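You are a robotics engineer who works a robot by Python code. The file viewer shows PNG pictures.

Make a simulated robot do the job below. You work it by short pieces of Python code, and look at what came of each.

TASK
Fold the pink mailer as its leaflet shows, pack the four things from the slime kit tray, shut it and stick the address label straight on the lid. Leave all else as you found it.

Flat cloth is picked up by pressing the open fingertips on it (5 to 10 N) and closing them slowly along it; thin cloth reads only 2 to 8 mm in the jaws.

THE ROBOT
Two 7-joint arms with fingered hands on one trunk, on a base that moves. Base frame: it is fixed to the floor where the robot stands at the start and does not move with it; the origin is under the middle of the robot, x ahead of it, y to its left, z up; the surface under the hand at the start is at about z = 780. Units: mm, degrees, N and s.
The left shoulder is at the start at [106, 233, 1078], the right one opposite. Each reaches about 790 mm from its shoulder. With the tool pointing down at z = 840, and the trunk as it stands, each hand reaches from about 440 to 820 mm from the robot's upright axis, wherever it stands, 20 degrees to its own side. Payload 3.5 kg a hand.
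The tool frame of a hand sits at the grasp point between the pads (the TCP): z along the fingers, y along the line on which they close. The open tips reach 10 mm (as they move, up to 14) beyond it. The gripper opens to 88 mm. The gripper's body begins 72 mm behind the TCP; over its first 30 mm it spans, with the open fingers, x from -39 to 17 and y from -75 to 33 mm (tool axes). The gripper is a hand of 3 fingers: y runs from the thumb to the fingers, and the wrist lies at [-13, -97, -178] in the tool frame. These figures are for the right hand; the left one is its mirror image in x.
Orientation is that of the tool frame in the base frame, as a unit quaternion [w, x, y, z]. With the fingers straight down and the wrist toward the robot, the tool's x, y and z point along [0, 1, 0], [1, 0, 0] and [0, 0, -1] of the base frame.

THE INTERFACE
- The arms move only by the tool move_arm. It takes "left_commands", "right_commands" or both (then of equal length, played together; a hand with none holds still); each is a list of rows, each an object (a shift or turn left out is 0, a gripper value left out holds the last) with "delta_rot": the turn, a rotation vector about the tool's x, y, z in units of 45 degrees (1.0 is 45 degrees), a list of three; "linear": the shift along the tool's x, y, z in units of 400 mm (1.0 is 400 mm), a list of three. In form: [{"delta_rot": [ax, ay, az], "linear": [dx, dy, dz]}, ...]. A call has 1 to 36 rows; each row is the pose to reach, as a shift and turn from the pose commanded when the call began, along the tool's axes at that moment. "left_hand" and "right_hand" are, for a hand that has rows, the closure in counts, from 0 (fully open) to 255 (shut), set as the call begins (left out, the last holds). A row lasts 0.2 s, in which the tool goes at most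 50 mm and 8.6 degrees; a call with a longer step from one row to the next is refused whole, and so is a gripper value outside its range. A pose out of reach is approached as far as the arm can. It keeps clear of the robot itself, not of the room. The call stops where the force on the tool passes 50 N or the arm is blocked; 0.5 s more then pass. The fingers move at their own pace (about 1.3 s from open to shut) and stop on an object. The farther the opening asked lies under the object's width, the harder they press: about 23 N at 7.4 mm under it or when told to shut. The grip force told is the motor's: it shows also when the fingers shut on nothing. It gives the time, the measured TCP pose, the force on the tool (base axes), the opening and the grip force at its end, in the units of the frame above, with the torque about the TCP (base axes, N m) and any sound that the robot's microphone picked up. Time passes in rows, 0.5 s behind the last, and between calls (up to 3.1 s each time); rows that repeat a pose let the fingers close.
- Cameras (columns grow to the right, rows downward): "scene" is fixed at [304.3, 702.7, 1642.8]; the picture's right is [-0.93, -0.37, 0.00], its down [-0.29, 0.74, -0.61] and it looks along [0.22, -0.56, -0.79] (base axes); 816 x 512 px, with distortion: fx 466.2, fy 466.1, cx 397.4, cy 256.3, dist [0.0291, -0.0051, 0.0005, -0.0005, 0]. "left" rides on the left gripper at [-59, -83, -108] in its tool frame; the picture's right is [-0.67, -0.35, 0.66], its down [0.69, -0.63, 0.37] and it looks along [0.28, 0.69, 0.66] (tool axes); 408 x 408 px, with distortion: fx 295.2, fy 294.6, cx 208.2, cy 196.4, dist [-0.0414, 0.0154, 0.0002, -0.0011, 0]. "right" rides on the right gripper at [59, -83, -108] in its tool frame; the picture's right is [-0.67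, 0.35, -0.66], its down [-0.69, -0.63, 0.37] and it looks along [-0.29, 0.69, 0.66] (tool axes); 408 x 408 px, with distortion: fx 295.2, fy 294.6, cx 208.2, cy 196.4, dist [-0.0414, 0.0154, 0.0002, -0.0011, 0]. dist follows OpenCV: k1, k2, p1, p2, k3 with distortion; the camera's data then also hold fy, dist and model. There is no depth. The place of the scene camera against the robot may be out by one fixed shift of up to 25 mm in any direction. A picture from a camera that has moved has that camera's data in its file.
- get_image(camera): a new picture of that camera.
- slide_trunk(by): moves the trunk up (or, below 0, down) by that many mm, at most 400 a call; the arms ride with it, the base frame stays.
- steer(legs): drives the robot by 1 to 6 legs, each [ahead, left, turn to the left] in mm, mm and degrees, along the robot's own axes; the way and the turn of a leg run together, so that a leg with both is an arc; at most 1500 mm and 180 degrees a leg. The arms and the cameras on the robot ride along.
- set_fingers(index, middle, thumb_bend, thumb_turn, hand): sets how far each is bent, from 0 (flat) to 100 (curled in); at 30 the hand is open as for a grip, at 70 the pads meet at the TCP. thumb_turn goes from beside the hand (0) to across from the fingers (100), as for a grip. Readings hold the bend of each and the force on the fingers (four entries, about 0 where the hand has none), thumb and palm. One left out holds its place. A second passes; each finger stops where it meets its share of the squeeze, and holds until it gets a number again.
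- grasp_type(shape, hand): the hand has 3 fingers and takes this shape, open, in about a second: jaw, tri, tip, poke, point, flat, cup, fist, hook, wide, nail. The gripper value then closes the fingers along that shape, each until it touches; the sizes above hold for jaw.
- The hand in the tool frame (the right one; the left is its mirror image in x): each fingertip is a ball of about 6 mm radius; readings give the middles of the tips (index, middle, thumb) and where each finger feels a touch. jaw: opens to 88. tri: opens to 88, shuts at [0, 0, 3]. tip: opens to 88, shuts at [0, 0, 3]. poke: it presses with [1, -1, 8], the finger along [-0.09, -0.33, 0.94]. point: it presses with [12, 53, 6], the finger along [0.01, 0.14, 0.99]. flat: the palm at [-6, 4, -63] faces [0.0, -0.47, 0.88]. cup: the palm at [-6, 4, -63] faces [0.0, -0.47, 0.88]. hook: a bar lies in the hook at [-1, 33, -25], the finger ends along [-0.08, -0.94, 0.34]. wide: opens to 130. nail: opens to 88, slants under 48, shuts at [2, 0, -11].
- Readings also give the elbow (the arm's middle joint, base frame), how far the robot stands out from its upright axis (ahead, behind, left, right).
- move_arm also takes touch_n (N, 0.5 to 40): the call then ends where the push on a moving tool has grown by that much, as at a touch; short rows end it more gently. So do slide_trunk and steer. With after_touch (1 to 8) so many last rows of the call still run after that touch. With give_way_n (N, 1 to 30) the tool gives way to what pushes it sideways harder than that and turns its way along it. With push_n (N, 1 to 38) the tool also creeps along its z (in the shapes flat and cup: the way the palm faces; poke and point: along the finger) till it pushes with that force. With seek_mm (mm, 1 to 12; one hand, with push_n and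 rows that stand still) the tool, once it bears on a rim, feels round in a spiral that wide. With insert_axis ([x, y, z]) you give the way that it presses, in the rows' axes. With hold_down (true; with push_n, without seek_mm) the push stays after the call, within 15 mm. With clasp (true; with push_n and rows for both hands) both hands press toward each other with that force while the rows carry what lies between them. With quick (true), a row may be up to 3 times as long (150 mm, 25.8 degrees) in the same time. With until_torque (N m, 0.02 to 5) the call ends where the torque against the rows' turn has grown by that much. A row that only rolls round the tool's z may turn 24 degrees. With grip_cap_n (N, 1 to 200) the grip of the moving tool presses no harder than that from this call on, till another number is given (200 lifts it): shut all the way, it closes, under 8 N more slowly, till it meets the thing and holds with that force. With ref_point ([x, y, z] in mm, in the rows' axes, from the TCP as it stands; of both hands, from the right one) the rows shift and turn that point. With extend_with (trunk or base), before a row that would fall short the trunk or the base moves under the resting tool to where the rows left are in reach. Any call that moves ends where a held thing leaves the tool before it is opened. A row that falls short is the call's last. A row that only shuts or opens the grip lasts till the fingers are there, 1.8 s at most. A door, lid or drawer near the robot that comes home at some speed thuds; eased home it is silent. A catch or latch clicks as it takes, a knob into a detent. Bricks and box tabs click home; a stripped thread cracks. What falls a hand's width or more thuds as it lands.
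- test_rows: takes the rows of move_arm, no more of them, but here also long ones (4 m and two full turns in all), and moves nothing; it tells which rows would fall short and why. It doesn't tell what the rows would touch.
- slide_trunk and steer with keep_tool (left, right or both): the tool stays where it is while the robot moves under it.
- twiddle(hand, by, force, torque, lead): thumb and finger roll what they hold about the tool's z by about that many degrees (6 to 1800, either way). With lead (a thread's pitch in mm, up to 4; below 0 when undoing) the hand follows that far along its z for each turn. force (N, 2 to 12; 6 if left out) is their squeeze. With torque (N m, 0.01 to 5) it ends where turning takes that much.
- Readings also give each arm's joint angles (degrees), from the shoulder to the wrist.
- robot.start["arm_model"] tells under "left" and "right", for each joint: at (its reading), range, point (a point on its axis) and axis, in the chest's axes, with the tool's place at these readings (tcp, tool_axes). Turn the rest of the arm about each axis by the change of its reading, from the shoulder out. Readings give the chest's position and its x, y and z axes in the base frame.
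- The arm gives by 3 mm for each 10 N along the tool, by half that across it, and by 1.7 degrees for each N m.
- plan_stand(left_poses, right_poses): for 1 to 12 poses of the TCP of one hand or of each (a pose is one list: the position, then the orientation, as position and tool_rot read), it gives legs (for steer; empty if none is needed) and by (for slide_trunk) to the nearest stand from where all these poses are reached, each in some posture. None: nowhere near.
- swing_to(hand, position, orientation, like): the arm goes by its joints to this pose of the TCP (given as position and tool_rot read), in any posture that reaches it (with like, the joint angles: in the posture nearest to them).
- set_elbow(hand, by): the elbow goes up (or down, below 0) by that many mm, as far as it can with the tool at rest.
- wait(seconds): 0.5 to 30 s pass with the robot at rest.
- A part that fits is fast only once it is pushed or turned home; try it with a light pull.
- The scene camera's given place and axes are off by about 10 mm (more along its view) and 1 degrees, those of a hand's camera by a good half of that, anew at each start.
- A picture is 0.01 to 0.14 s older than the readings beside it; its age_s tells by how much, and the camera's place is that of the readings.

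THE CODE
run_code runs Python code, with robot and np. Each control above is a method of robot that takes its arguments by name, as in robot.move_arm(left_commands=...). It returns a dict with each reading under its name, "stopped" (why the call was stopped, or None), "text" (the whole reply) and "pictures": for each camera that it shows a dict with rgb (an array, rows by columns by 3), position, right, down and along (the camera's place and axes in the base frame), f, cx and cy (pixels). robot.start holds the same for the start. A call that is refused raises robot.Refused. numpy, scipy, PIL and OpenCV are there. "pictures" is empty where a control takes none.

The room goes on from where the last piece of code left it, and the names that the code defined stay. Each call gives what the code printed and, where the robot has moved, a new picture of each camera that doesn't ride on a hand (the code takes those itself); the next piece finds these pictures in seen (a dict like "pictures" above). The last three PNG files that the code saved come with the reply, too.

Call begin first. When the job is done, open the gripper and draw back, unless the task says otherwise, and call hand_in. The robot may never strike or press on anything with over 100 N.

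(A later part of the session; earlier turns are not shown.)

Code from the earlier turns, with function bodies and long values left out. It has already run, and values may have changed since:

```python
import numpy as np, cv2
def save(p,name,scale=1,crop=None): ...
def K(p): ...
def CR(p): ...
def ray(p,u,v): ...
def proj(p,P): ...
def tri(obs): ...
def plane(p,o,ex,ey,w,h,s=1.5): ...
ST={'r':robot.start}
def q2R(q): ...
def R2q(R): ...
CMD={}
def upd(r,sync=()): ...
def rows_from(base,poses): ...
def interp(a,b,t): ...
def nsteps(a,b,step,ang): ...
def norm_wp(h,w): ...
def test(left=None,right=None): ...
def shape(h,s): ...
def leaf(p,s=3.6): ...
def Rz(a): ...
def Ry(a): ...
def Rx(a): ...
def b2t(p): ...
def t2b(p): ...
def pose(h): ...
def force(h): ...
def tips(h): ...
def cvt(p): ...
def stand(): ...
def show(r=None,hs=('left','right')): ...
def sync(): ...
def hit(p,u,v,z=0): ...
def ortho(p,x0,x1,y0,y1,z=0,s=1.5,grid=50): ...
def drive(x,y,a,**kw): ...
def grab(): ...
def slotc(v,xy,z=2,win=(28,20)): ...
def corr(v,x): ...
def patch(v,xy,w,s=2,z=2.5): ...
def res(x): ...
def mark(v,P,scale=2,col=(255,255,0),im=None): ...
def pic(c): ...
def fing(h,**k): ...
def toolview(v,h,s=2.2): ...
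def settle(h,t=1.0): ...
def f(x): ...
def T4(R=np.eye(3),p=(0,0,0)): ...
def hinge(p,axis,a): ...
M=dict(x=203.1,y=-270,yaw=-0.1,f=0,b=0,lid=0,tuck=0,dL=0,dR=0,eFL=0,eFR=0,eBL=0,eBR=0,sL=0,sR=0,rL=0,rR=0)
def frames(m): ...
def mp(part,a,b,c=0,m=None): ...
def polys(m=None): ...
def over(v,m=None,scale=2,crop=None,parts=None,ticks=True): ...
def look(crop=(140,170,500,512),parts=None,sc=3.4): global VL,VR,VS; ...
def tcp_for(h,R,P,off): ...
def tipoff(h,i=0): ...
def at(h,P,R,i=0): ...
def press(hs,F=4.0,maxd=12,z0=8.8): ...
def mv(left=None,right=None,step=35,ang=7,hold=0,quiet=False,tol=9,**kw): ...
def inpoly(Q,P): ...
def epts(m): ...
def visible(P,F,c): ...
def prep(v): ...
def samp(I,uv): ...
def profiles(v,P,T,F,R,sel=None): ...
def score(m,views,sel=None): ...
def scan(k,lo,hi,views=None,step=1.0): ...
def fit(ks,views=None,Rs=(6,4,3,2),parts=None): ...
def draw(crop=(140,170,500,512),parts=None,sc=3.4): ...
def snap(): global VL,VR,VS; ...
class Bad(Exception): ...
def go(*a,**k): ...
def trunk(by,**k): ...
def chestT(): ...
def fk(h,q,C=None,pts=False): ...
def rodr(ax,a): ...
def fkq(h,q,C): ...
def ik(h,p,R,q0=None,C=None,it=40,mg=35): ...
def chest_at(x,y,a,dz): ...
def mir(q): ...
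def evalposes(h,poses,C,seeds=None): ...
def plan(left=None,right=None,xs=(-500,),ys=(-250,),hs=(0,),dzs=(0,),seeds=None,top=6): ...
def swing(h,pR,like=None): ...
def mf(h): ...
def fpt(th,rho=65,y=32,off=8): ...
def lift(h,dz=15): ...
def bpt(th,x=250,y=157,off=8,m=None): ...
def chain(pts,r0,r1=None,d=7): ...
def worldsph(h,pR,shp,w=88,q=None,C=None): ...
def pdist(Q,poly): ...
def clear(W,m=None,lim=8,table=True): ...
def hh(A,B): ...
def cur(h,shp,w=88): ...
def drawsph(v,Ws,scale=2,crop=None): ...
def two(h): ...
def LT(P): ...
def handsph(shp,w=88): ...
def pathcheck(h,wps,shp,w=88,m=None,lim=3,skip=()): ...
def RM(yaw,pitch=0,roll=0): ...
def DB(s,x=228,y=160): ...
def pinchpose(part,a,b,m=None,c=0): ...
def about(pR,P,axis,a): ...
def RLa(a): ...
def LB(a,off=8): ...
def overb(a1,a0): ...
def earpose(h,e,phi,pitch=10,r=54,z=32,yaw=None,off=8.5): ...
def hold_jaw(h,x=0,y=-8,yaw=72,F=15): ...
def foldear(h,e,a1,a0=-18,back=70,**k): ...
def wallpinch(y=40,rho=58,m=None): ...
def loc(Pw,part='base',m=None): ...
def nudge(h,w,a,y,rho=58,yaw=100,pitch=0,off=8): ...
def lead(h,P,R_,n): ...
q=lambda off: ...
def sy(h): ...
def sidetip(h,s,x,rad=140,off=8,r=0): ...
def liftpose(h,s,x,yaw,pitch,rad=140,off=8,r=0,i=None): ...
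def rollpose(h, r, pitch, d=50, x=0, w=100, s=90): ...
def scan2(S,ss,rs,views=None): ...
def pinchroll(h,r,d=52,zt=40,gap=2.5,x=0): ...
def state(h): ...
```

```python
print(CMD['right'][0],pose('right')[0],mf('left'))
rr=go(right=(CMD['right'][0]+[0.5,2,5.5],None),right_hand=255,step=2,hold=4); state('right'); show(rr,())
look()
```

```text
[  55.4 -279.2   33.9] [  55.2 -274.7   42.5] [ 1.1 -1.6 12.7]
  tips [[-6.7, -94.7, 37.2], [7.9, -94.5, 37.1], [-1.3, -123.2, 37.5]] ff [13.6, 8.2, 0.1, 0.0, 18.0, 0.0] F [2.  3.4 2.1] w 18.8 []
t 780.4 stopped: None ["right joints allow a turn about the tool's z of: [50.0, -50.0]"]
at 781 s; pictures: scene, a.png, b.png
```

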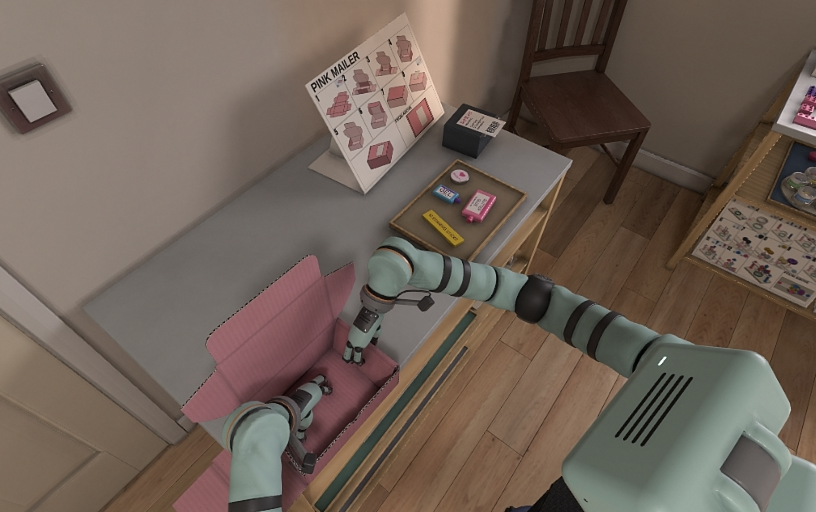

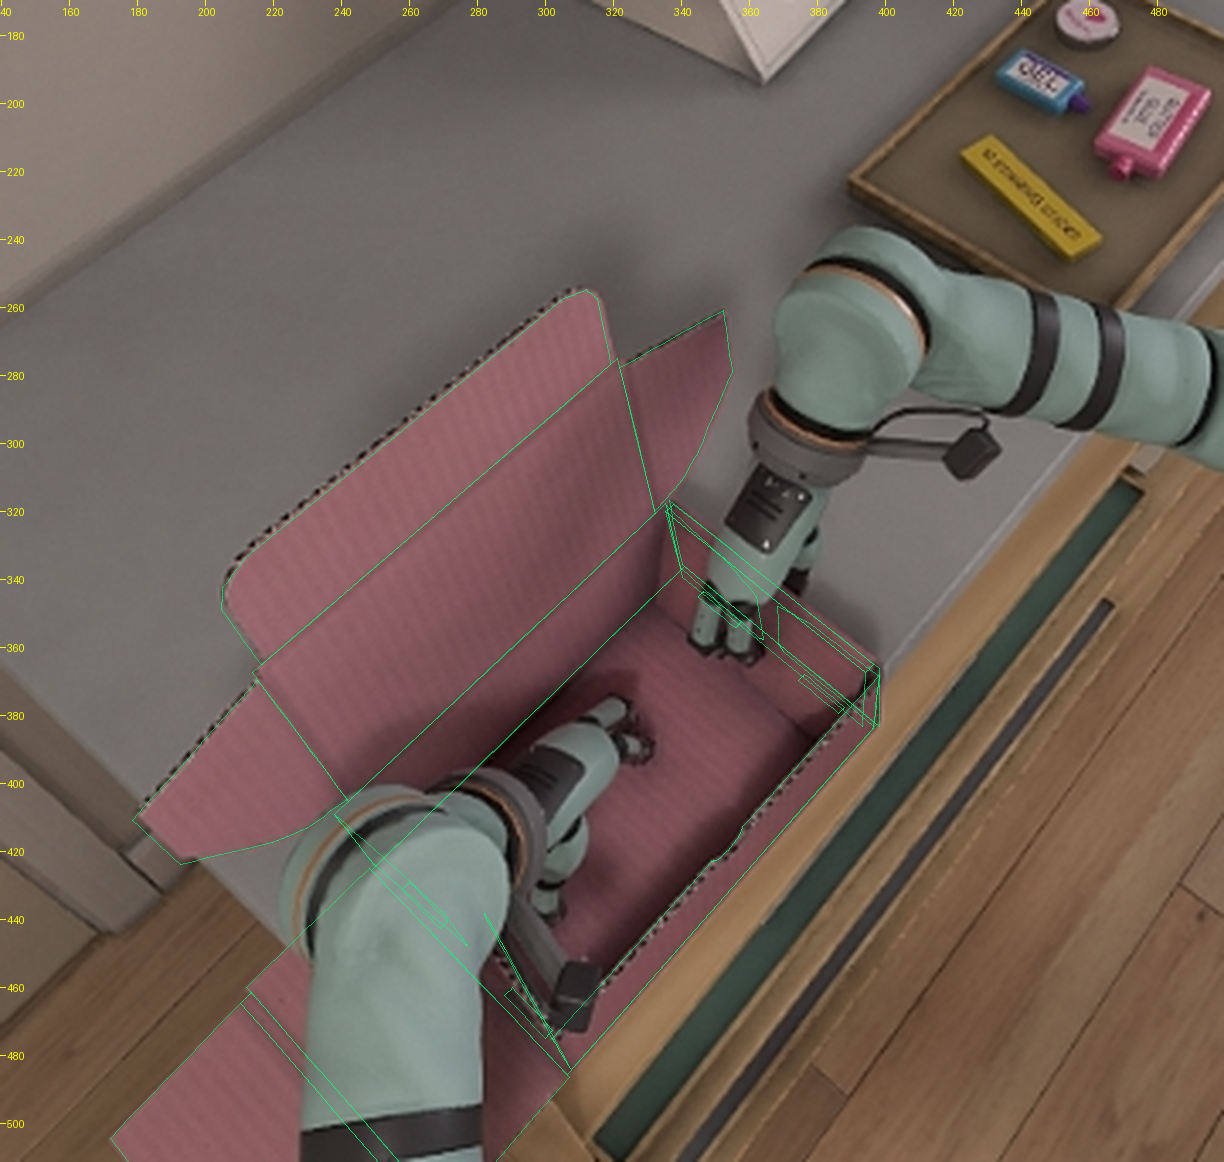

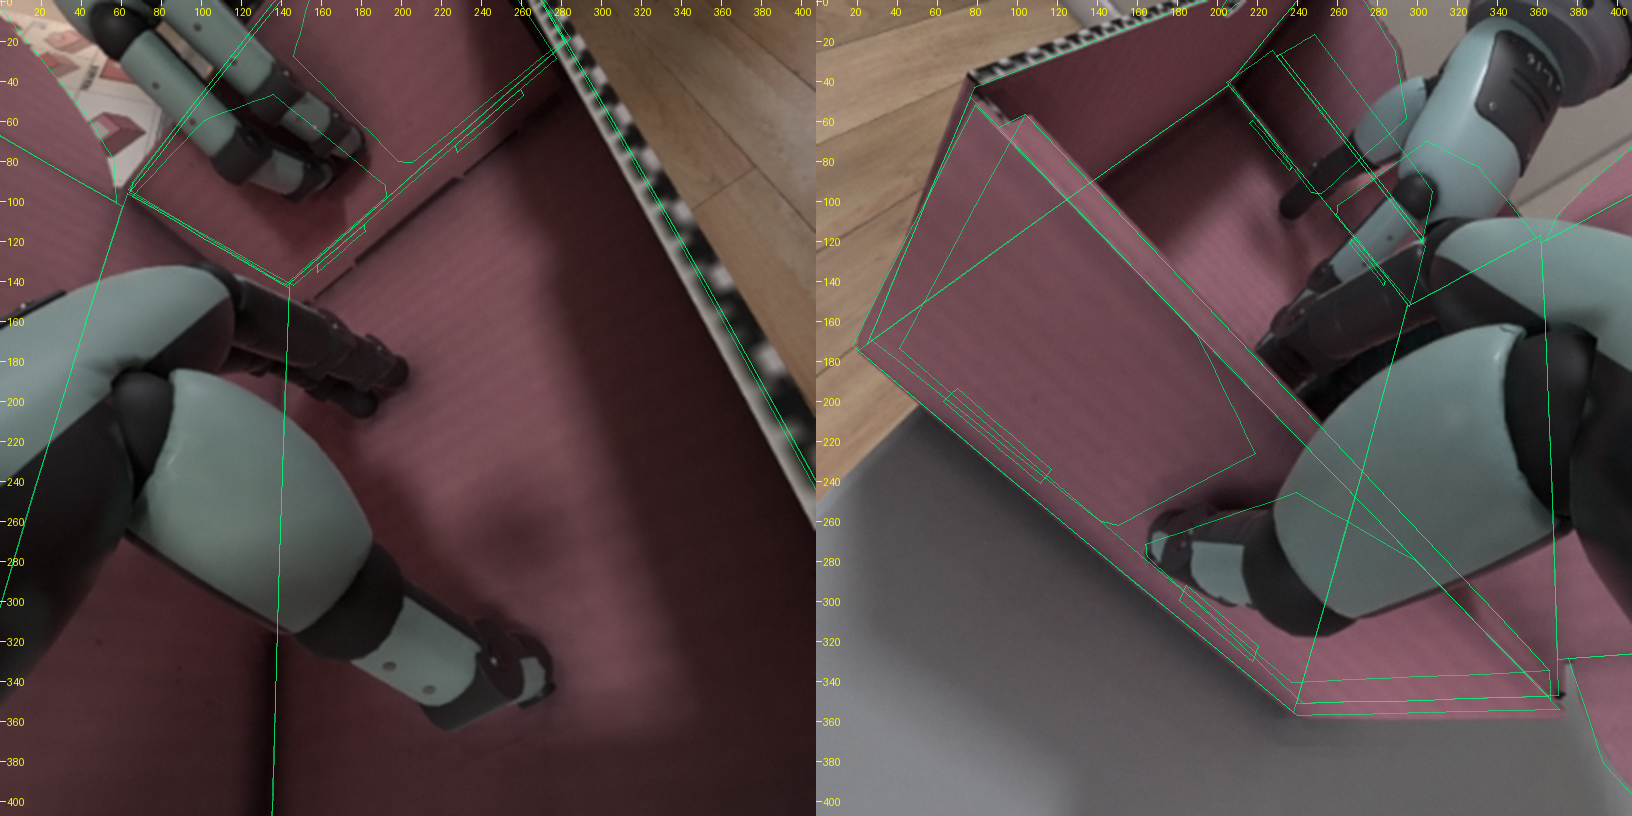

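```python
save(VL['rgb'],'a.png',6,(130,20,310,170))
save(VR['rgb'],'b.png',6,(60,10,220,150))
scan2('R',np.arange(84,96,1),np.arange(150,180,1))
```

```text
[(46.5, 89.0, 162.0), (46.2, 90.0, 161.0), (46.2, 90.0, 163.0), (46.1, 89.0, 160.0), (46.1, 90.0, 162.0)]
at 781 s; pictures: a.png, b.png
```

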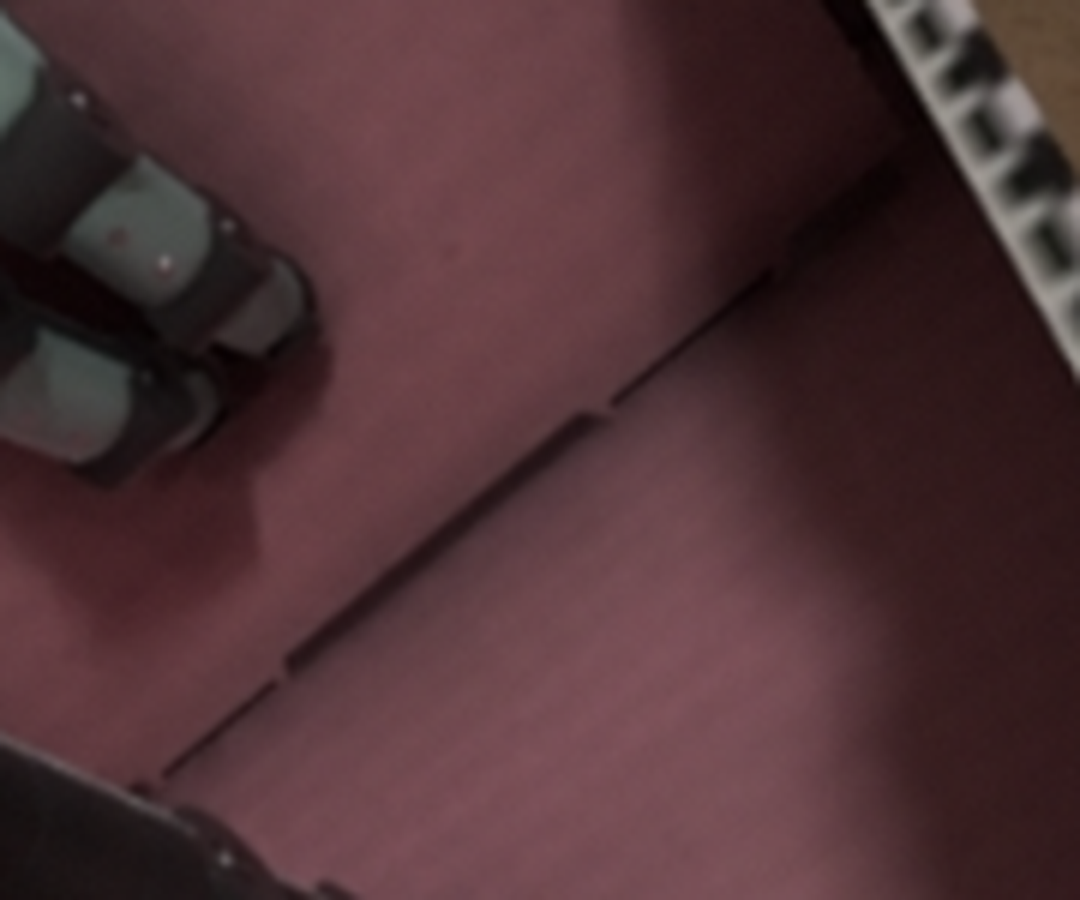

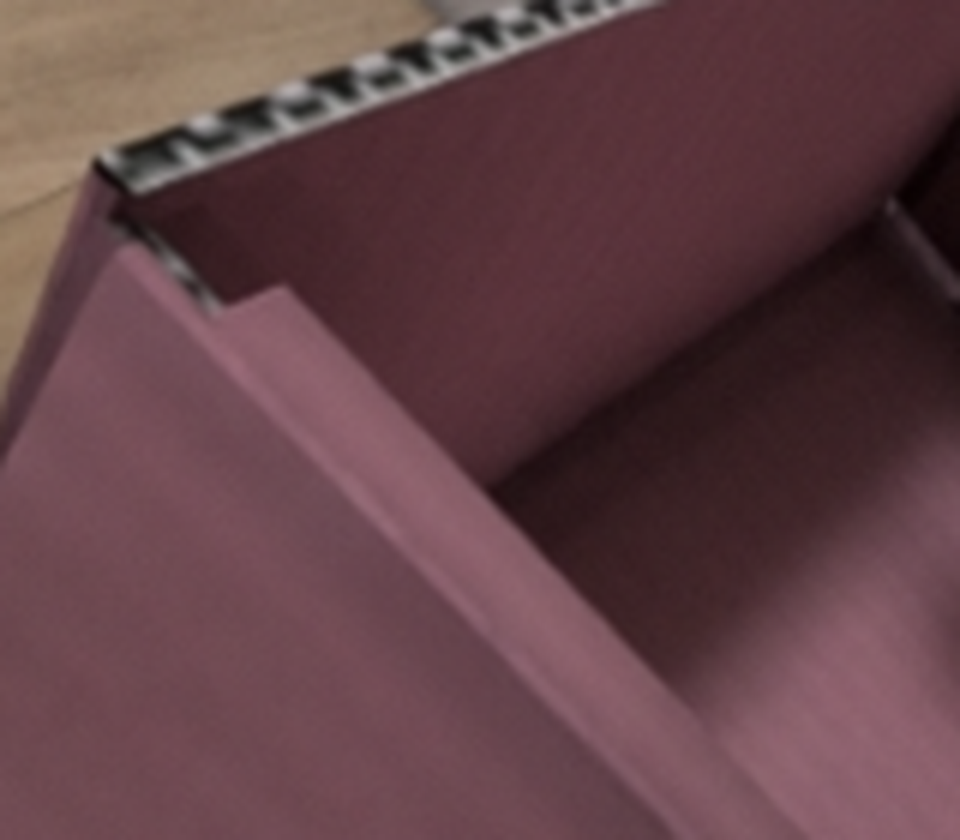

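```python
T=tips('right'); C=(T[0]+T[1])/4+T[2]/2; ax=Rz(M['yaw'])@np.array([1,0,0.])
c0=CMD['right']
for a in (4,8,12):
    pR=about(c0,C,ax,a); rr=go(right=pR,ang=2,hold=2); state('right'); show(rr,())
    if ST['r']['right_gripper_width']<12: break
look()
```

```text
tips [[-5.9, -95.5, 38.1], [8.7, -95.5, 38.0], [-1.5, -122.9, 36.8]] ff [12.7, 7.9, 0.0, 0.1, 17.3, 0.0] F [1.1 2.9 3.1] w 18.5 []
t 784.1 stopped: None ["right joints allow a turn about the tool's z of: [50.0, -60.0]"]
  tips [[-4.3, -96.3, 40.6], [8.4, -96.3, 40.4], [-1.0, -122.1, 38.1]] ff [11.3, 6.5, 0.0, 0.0, 18.3, 0.1] F [1.4 0.8 3.2] w 18.2 []
t 785.1 stopped: None ["right joints allow a turn about the tool's z of: [50.0, -60.0]"]
  tips [[-4.7, -99.8, 39.7], [8.1, -100.3, 40.0], [-1.4, -123.9, 36.6]] ff [10.9, 6.2, 0.0, 0.0, 19.9, 0.0] F [ 0.2 -1.9  3.6] w 18.0 []
t 786.3 stopped: None ["right joints allow a turn about the tool's z of: [50.0, -70.0]"]
at 787 s; pictures: scene, a.png, b.png
```

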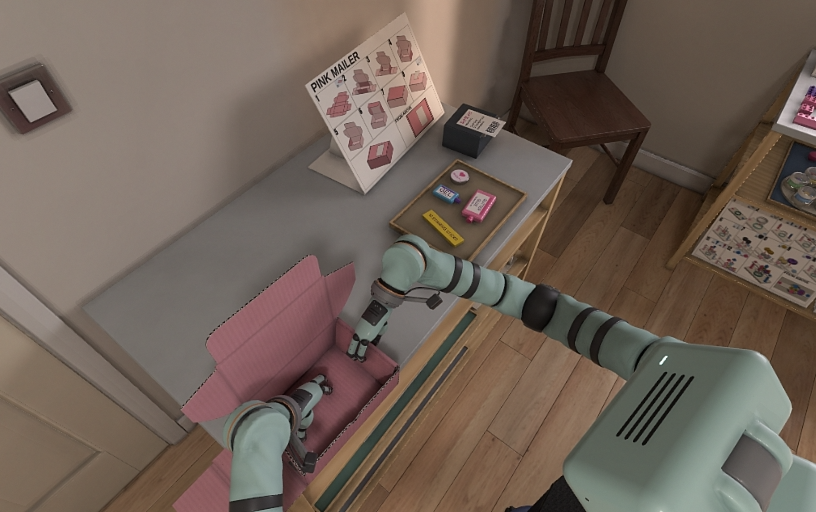

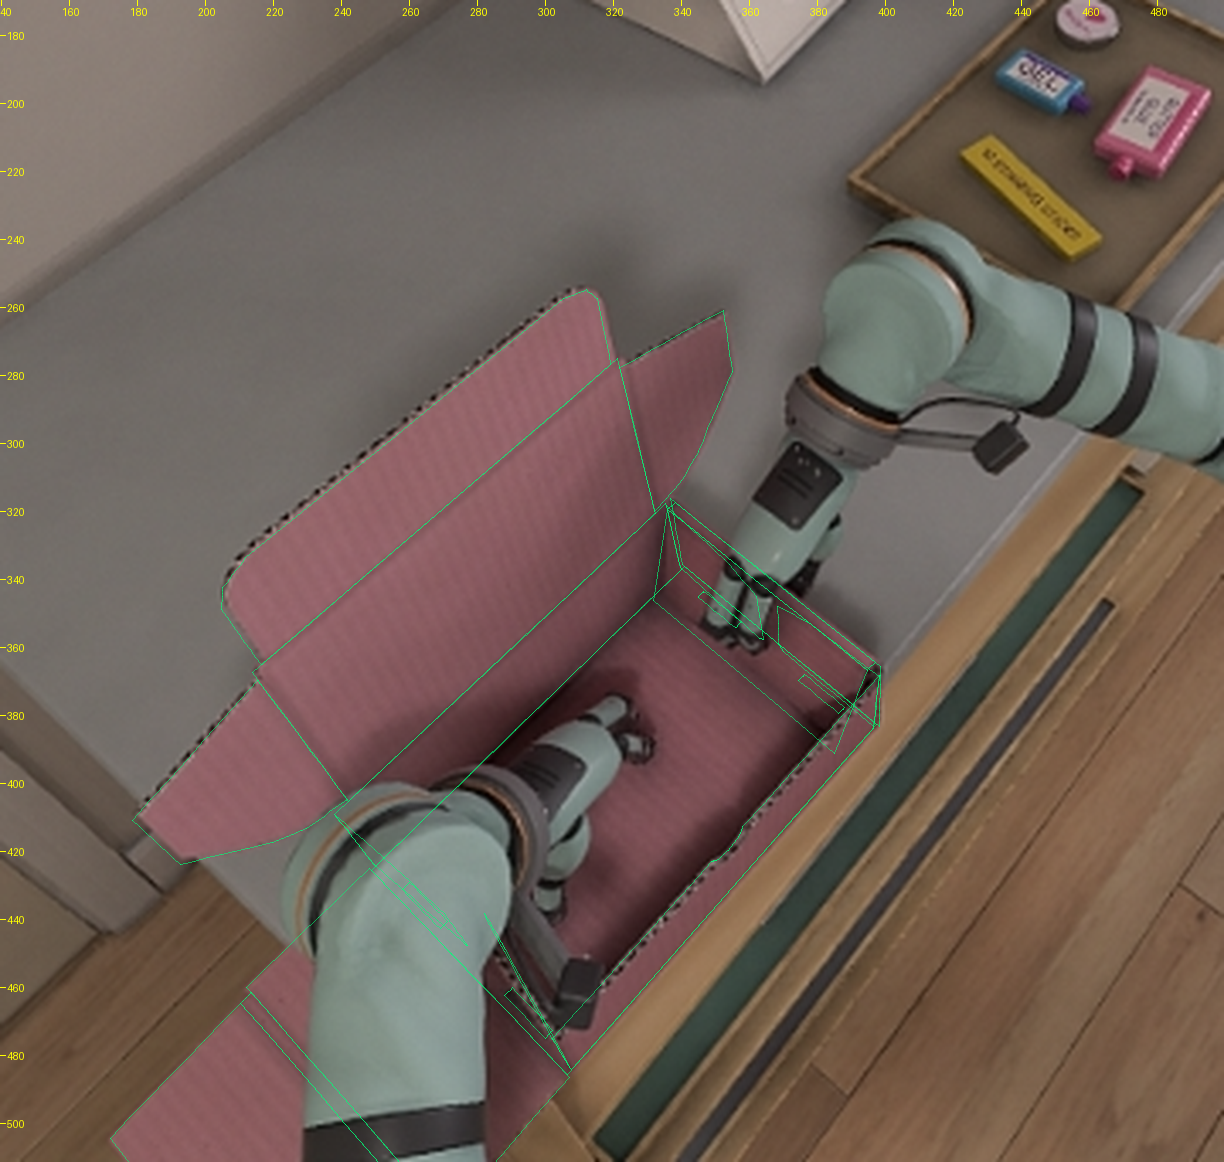

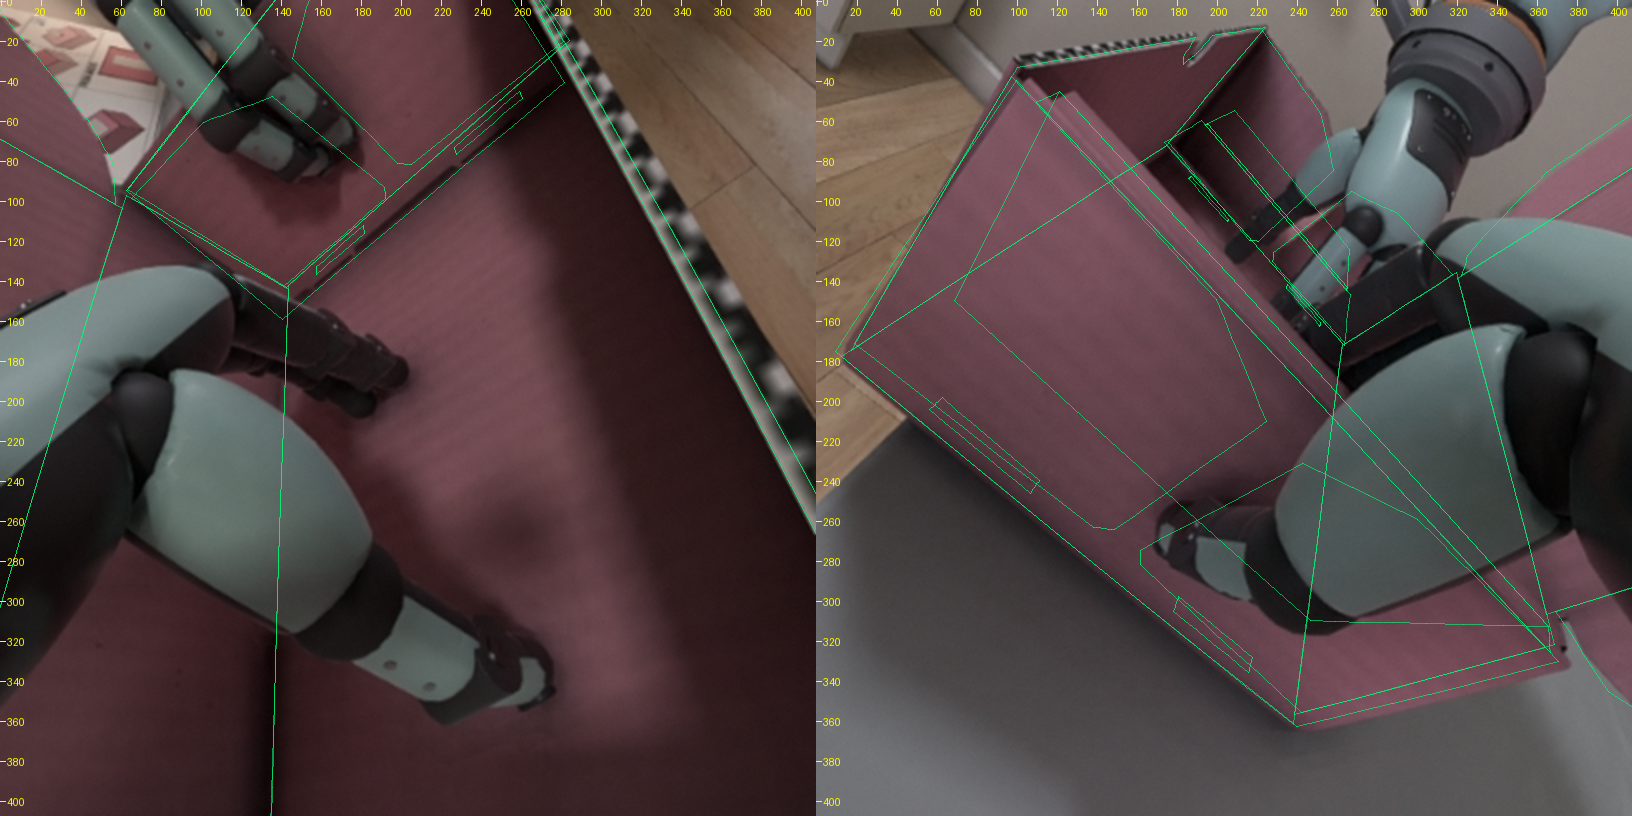

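```python
def touch(h):
    p_,R_=pose(h); print('  touch',[np.round(loc(p_+R_@np.array(t)),1).tolist() if t else None for t in ST['r'][h+'_touch']],'bend',ST['r'][h+'_bend'],'grip',ST['r'][h+'_gripper_force'],'tq',ST['r'][h+'_torque'])
touch('right'); print(ST['r']['right_fingertips'])
for a in (15,18):
    pR=about(c0,C,ax,a); pR=(pR[0]+[0,0,1.5],pR[1]); rr=go(right=pR,ang=2,hold=2); state('right'); touch('right'); show(rr,())
look()
```

```text
touch [[-4.6, -103.0, 40.1], [8.6, -102.6, 38.9], [-0.5, -120.6, 36.1]] bend [64.0, 63.0, 64.0, 100.0] grip 23.1 tq [-0.09, 0.02, 0.01]
[[4.1, 13.9, 2.6], [-8.7, 13.5, 2.2], [0.7, -10.3, 0.7]]
  tips [[-4.5, -103.7, 39.6], [8.7, -102.9, 40.9], [-0.8, -124.2, 35.8]] ff [9.2, 4.7, 0.0, 0.0, 19.3, 0.1] F [-2.3 -4.9  1.3] w 17.0 []
  touch [[-3.9, -106.1, 40.1], [9.1, -106.9, 39.9], [0.1, -119.5, 36.0]] bend [67.0, 66.0, 64.0, 100.0] grip 23.0 tq [-0.11, 0.06, 0.02]
t 789.8 stopped: None ["right joints allow a turn about the tool's z of: [50.0, -70.0]"]
  tips [[-4.6, -104.3, 39.6], [8.3, -104.2, 40.5], [-0.2, -123.9, 34.5]] ff [8.9, 4.2, 0.0, 0.1, 20.1, 0.0] F [-1.  -6.4  2.4] w 16.4 []
  touch [[-4.6, -108.1, 39.8], [9.1, -109.5, 40.6], [-0.5, -120.3, 34.4]] bend [68.0, 67.0, 64.0, 100.0] grip 22.9 tq [-0.13, 0.03, 0.0]
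t 790.8 stopped: None ["right joints allow a turn about the tool's z of: [50.0, -80.0]"]
at 792 s; pictures: scene, a.png, b.png
```

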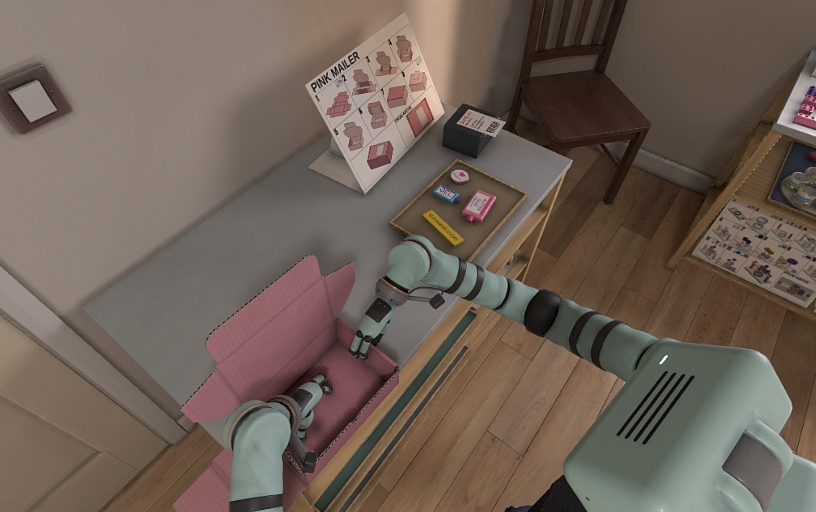

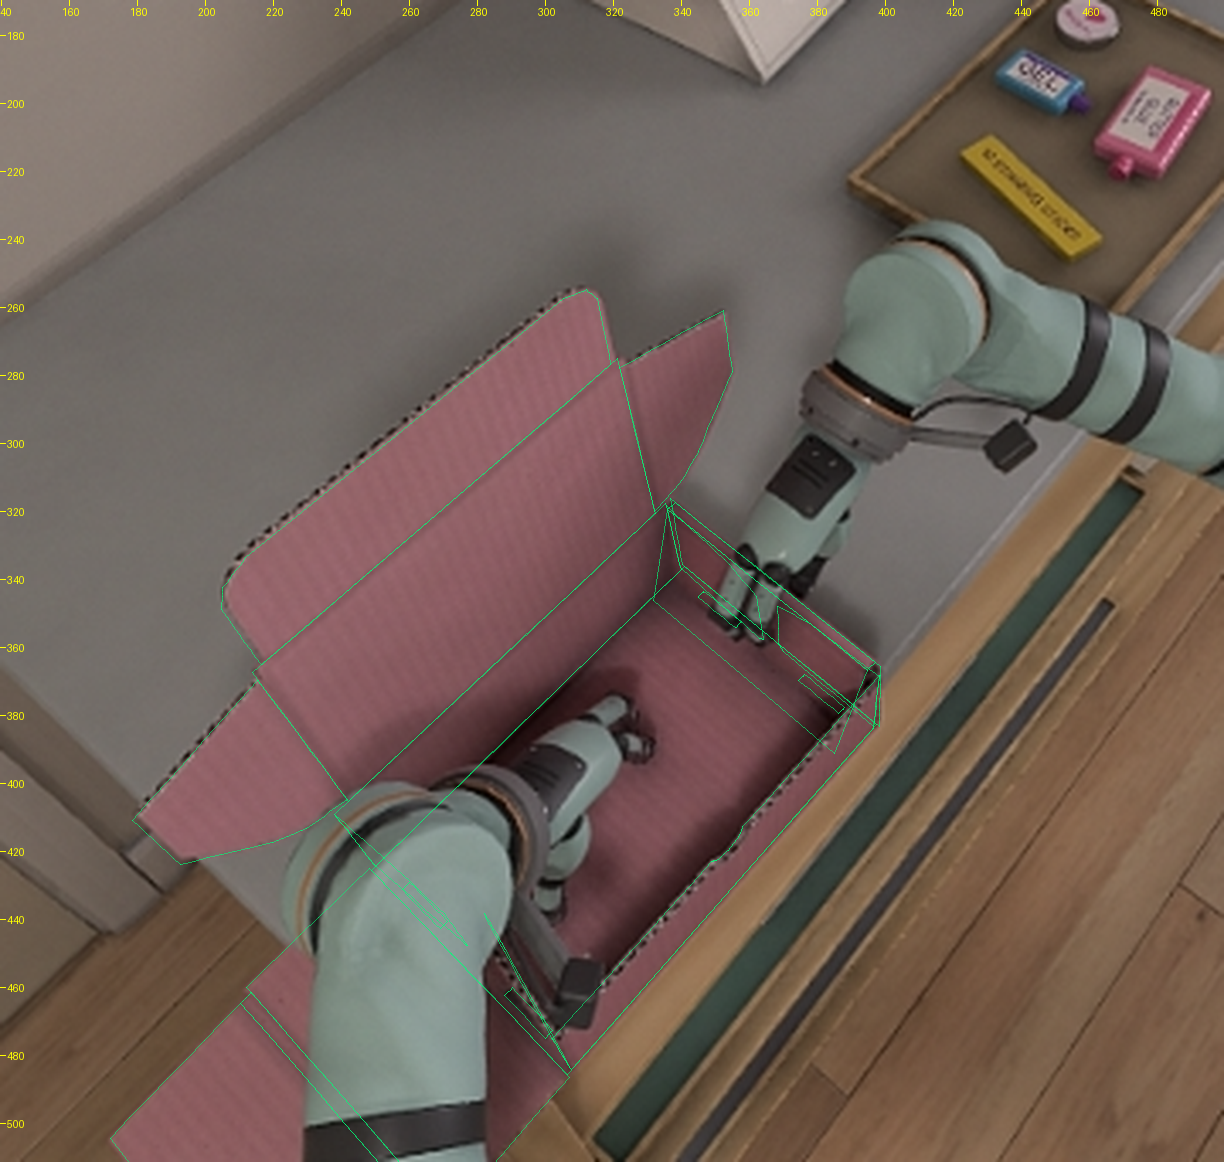

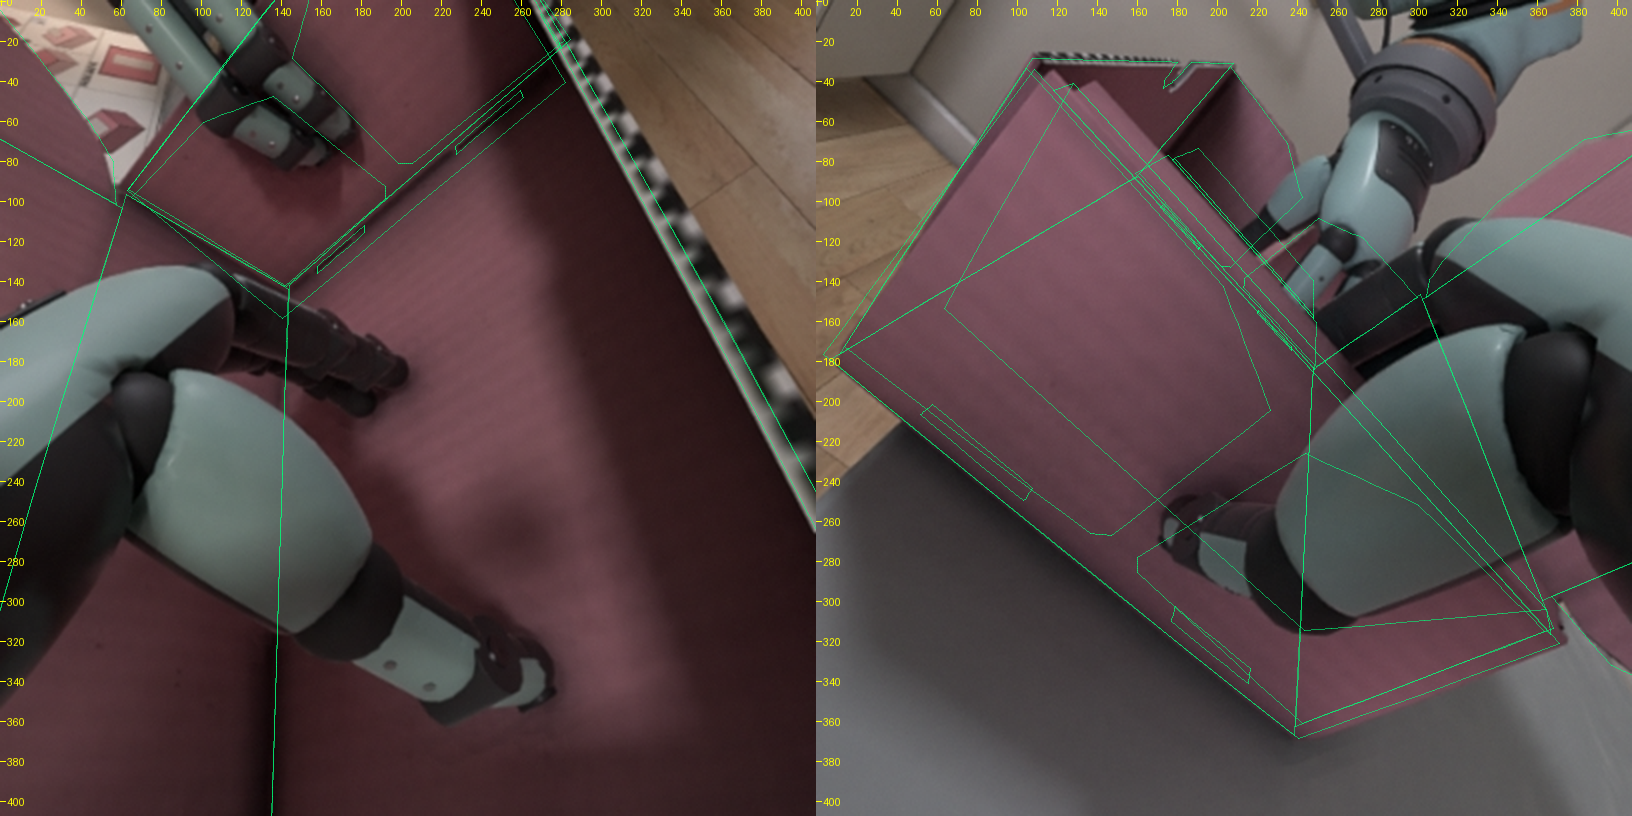

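```python
for i in range(3):
    rr=go(right=(CMD['right'][0]+[0,-1.5,0.3],None),hold=2); state('right'); touch('right'); show(rr,())
    if mf('right')[1]>4: break
snap(); save(VL['rgb'],'a.png',6,(130,10,310,160)); save(VR['rgb'],'b.png',3)
```

```text
tips [[-4.6, -106.8, 39.3], [9.8, -105.5, 39.9], [-0.5, -121.9, 35.4]] ff [10.2, 5.0, 0.0, 0.1, 20.1, 0.0] F [-1.2 -4.8  1.5] w 13.7 []
  touch [[-4.5, -109.2, 39.4], [8.3, -109.5, 39.2], [-0.7, -118.5, 34.7]] bend [70.0, 69.0, 65.0, 100.0] grip 22.6 tq [-0.12, 0.01, -0.02]
t 794.3 stopped: None ["right joints allow a turn about the tool's z of: [50.0, -80.0]"]
  tips [[-4.8, -106.8, 37.9], [7.4, -106.4, 39.2], [-0.7, -122.5, 35.5]] ff [10.6, 5.5, 0.1, 0.0, 19.3, 0.0] F [-0.  -3.1  1.1] w 13.6 []
  touch [[-4.2, -109.8, 38.6], [7.4, -109.2, 39.9], [-0.8, -119.1, 34.2]] bend [70.0, 68.0, 65.0, 100.0] grip 22.6 tq [-0.06, 0.0, -0.02]
t 795.0 stopped: None ["right joints allow a turn about the tool's z of: [50.0, -80.0]"]
  tips [[-4.2, -106.2, 38.9], [7.1, -106.2, 40.7], [-2.8, -122.9, 36.0]] ff [12.6, 6.0, 0.0, 0.0, 17.4, 0.0] F [-0.6  0.5 -0.2] w 13.0 []
  touch [[-3.8, -109.8, 40.4], [5.7, -110.0, 40.8], [-1.9, -118.6, 35.6]] bend [69.0, 68.0, 66.0, 100.0] grip 23.2 tq [-0.08, 0.02, 0.05]
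t 796.0 stopped: None ["right joints allow a turn about the tool's z of: [50.0, -80.0]"]
at 797 s; pictures: scene, a.png, b.png
```

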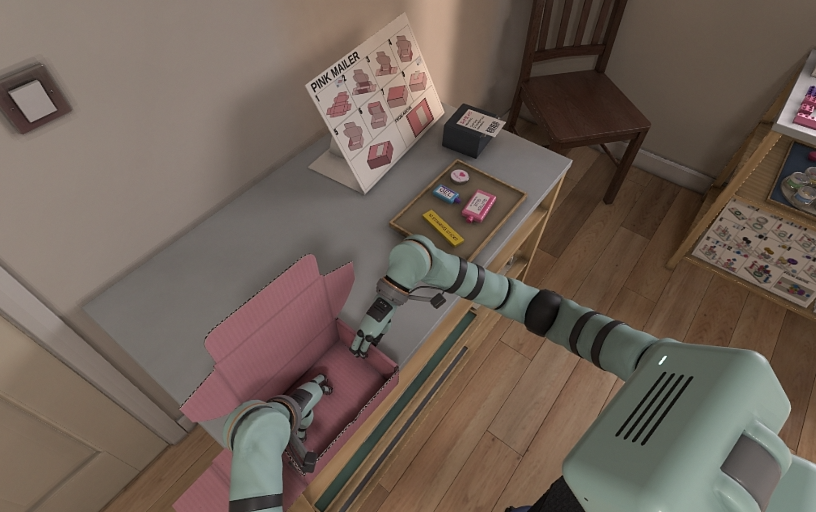

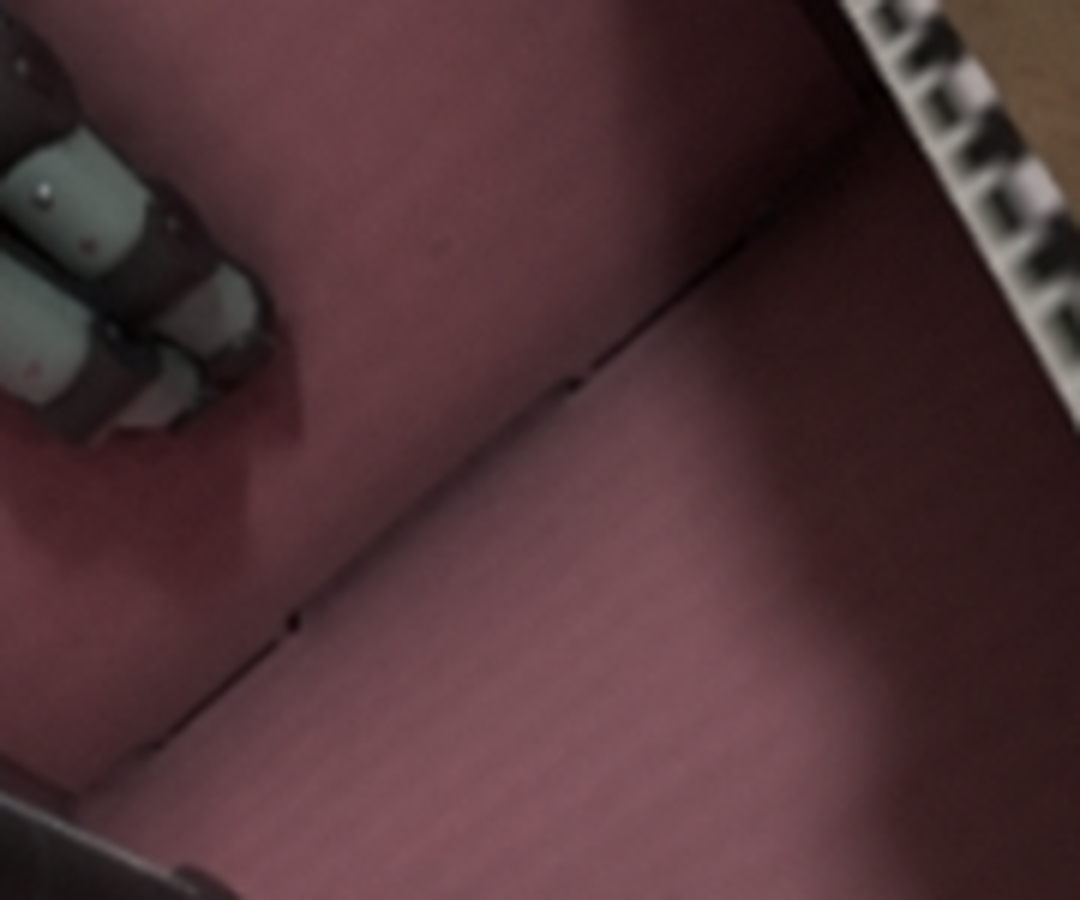

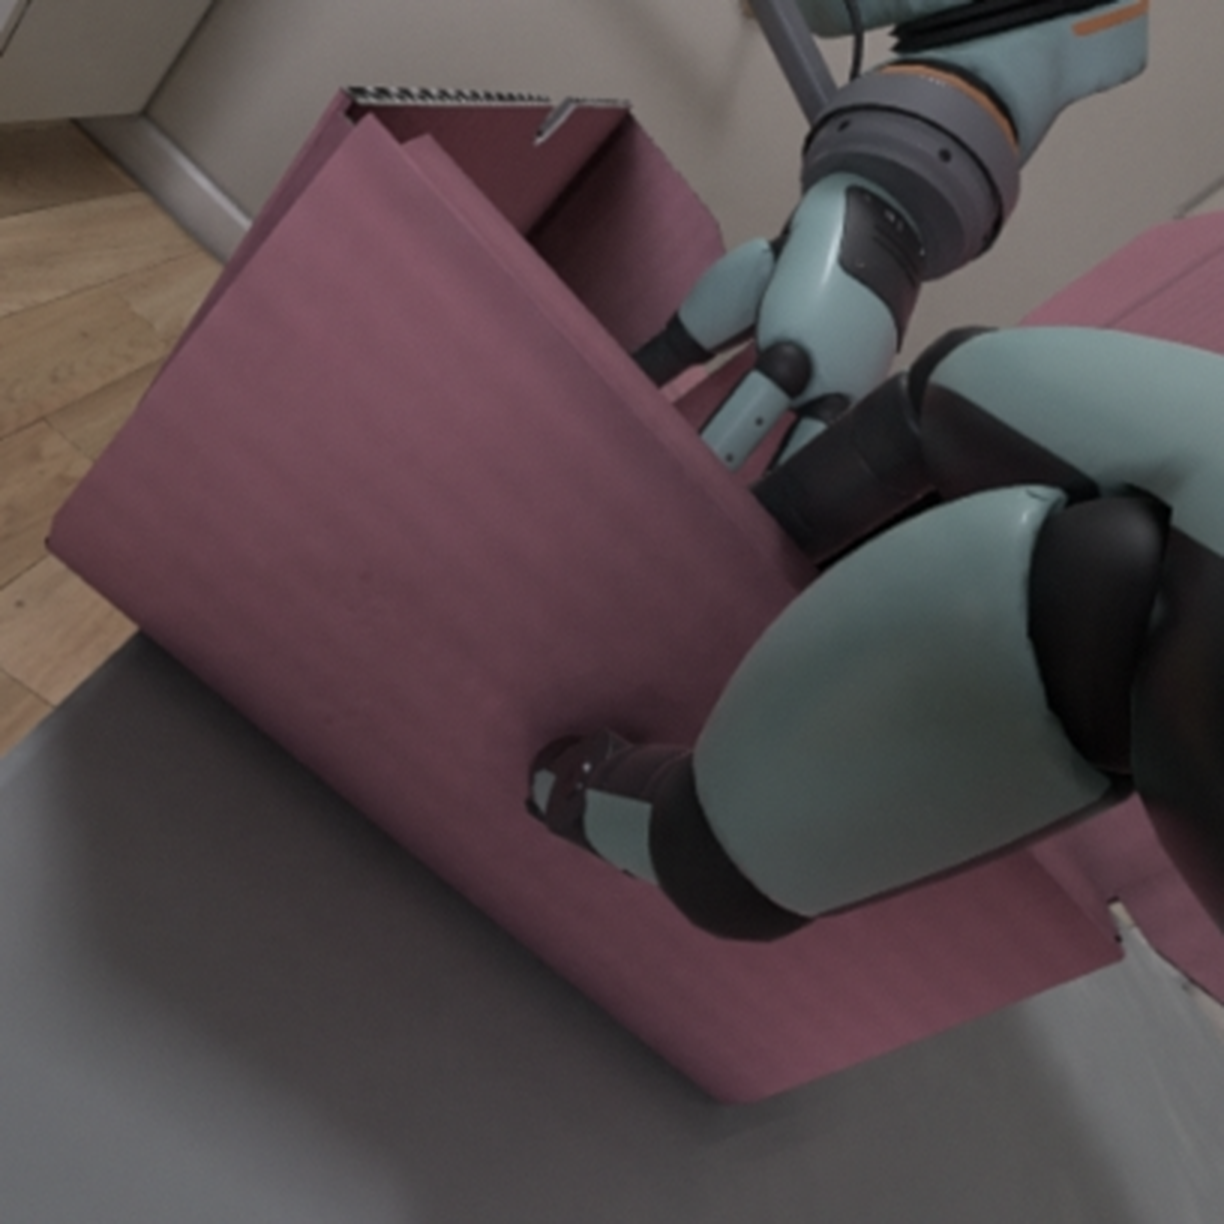

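```python
T=tips('right'); C=(T[0]+T[1])/4+T[2]/2; c0=CMD['right']
for a in (-6,-12,-18):
    pR=about(c0,C,ax,a); rr=go(right=pR,ang=2,hold=2); state('right'); show(rr,())
print(rr['text'])
rr=go(right=(CMD['right'][0],None),right_hand=150,hold=4); state('right'); show(rr,())
rr=go(right=(CMD['right'][0]+[0,0,80],None),step=20,hold=1); show(rr,())
snap(); M.update(sR=90,rR=180); fit('x y yaw f b lid sR'); draw()
```

```text
tips [[-2.4, -107.1, 39.1], [9.5, -106.3, 41.1], [1.7, -124.7, 36.6]] ff [13.0, 4.7, 0.0, 0.0, 16.3, 0.0] F [-1.9  1.4  0. ] w 11.8 []
t 800.2 stopped: None ["right joints allow a turn about the tool's z of: [50.0, -70.0]"]
  tips [[-6.6, -107.4, 38.5], [9.8, -107.1, 39.1], [1.8, -125.0, 38.0]] ff [8.3, 5.9, 0.0, 0.0, 14.6, 0.0] F [ 0.6  1.2 -0. ] w 9.2 []
t 801.8 stopped: None ["right joints allow a turn about the tool's z of: [50.0, -60.0]"]
  tips [[-6.9, -108.1, 37.4], [9.0, -106.8, 38.3], [0.8, -124.0, 38.1]] ff [12.0, 6.9, 0.0, 0.0, 16.8, 0.1] F [ 1.4  2.2 -0.5] w 6.6 ['heard: click, click']
t 803.4 stopped: None ["right joints allow a turn about the tool's z of: [50.0, -60.0]", 'heard: click, click']
time: 803.4
left_position: [527.6, 490.6, 792.5]
left_tool_rot: [0.015, 1.0, -0.004, 0.003]
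left_contact_force: [-1.0, 0.0, 13.8]
left_mean force: [-0.51, 0.21, 13.38]
left_torque: [0.01, -0.02, 0.01]
left_gripper_width: 76.9
left_gripper_force: 0.0
left_shape: jaw
left_bend: [31.0, 30.0, 38.0, 97.0]
left_finger forces: [0.0, 6.8, 0.0, 0.0, 6.7, 0.1]
left_fingertips: [[-5.1, 48.7, 2.9], [9.2, 50.5, 4.8], [-1.2, -45.7, 0.1]]
left_touch: [-, [8.1, 51.9, 9.5], [-4.4, -51.3, 6.8]]
left_joint angles: [77.8, 46.4, -43.5, 82.8, 112.0, -80.8, -8.4]
left_elbow: [380.7, 824.1, 918.7]
right_position: [482.1, 355.9, 822.0]
right_tool_rot: [0.004, 0.16, 0.987, 0.002]
right_contact_force: [2.8, 1.7, -1.5]
right_mean force: [1.93, 1.75, -0.47]
right_torque: [0.03, 0.01, -0.03]
right_gripper_width: 6.6
right_gripper_force: 23.0
right_shape: jaw
right_bend: [68.0, 69.0, 68.0, 100.0]
right_finger forces: [12.0, 6.9, 0.0, 0.0, 16.8, 0.1]
right_fingertips: [[6.9, 7.7, 2.8], [-9.0, 9.0, 2.0], [-0.8, -8.2, 2.1]]
right_touch: [[7.0, 5.0, 3.2], [-9.9, 6.0, 1.7], [-1.4, -3.3, 1.8]]
right_joint angles: [79.0, 33.3, -29.8, 76.5, -130.8, 104.2, 106.2]
right_elbow: [209.5, 166.4, 902.2]
right joints allow a turn about the tool's z of: [50.0, -60.0]
trunk travel left (down, up): [-99.0, 356.0]
robot x, y, heading: [-94.4, 576.6, -16.0]
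stands out: [675.0, 252.0, 448.0, 389.0]
chest position: [-25.5, 554.8, 1008.0]
chest axes: [[0.9088, -0.257, -0.3286], [0.2721, 0.9623, -0.0003], [0.3163, -0.0891, 0.9445]]
heard: click, click
  tips [[-6.2, -92.1, 37.2], [9.8, -93.6, 37.4], [-0.6, -141.6, 38.0]] ff [0.0, 0.0, 0.0, 0.0, 0.0, 0.0] F [0.4 0.7 0.2] w 35.7 []
t 805.7 stopped: None ["right joints allow a turn about the tool's z of: [50.0, -60.0]"]
t 807.1 stopped: None ["right joints allow a turn about the tool's z of: [50.0, -50.0]"]
fit {'x': (62.2, 0.2), 'y': (-165.4, 0.1), 'yaw': (-2.0, 0.1), 'f': (87.3, 0.2), 'b': (88.5, 0.3), 'lid': (0.1, 0.4), 'sR': (90.0, 0.2)} n 1004 med 0.28
at 808 s; pictures: scene, a.png, b.png
```

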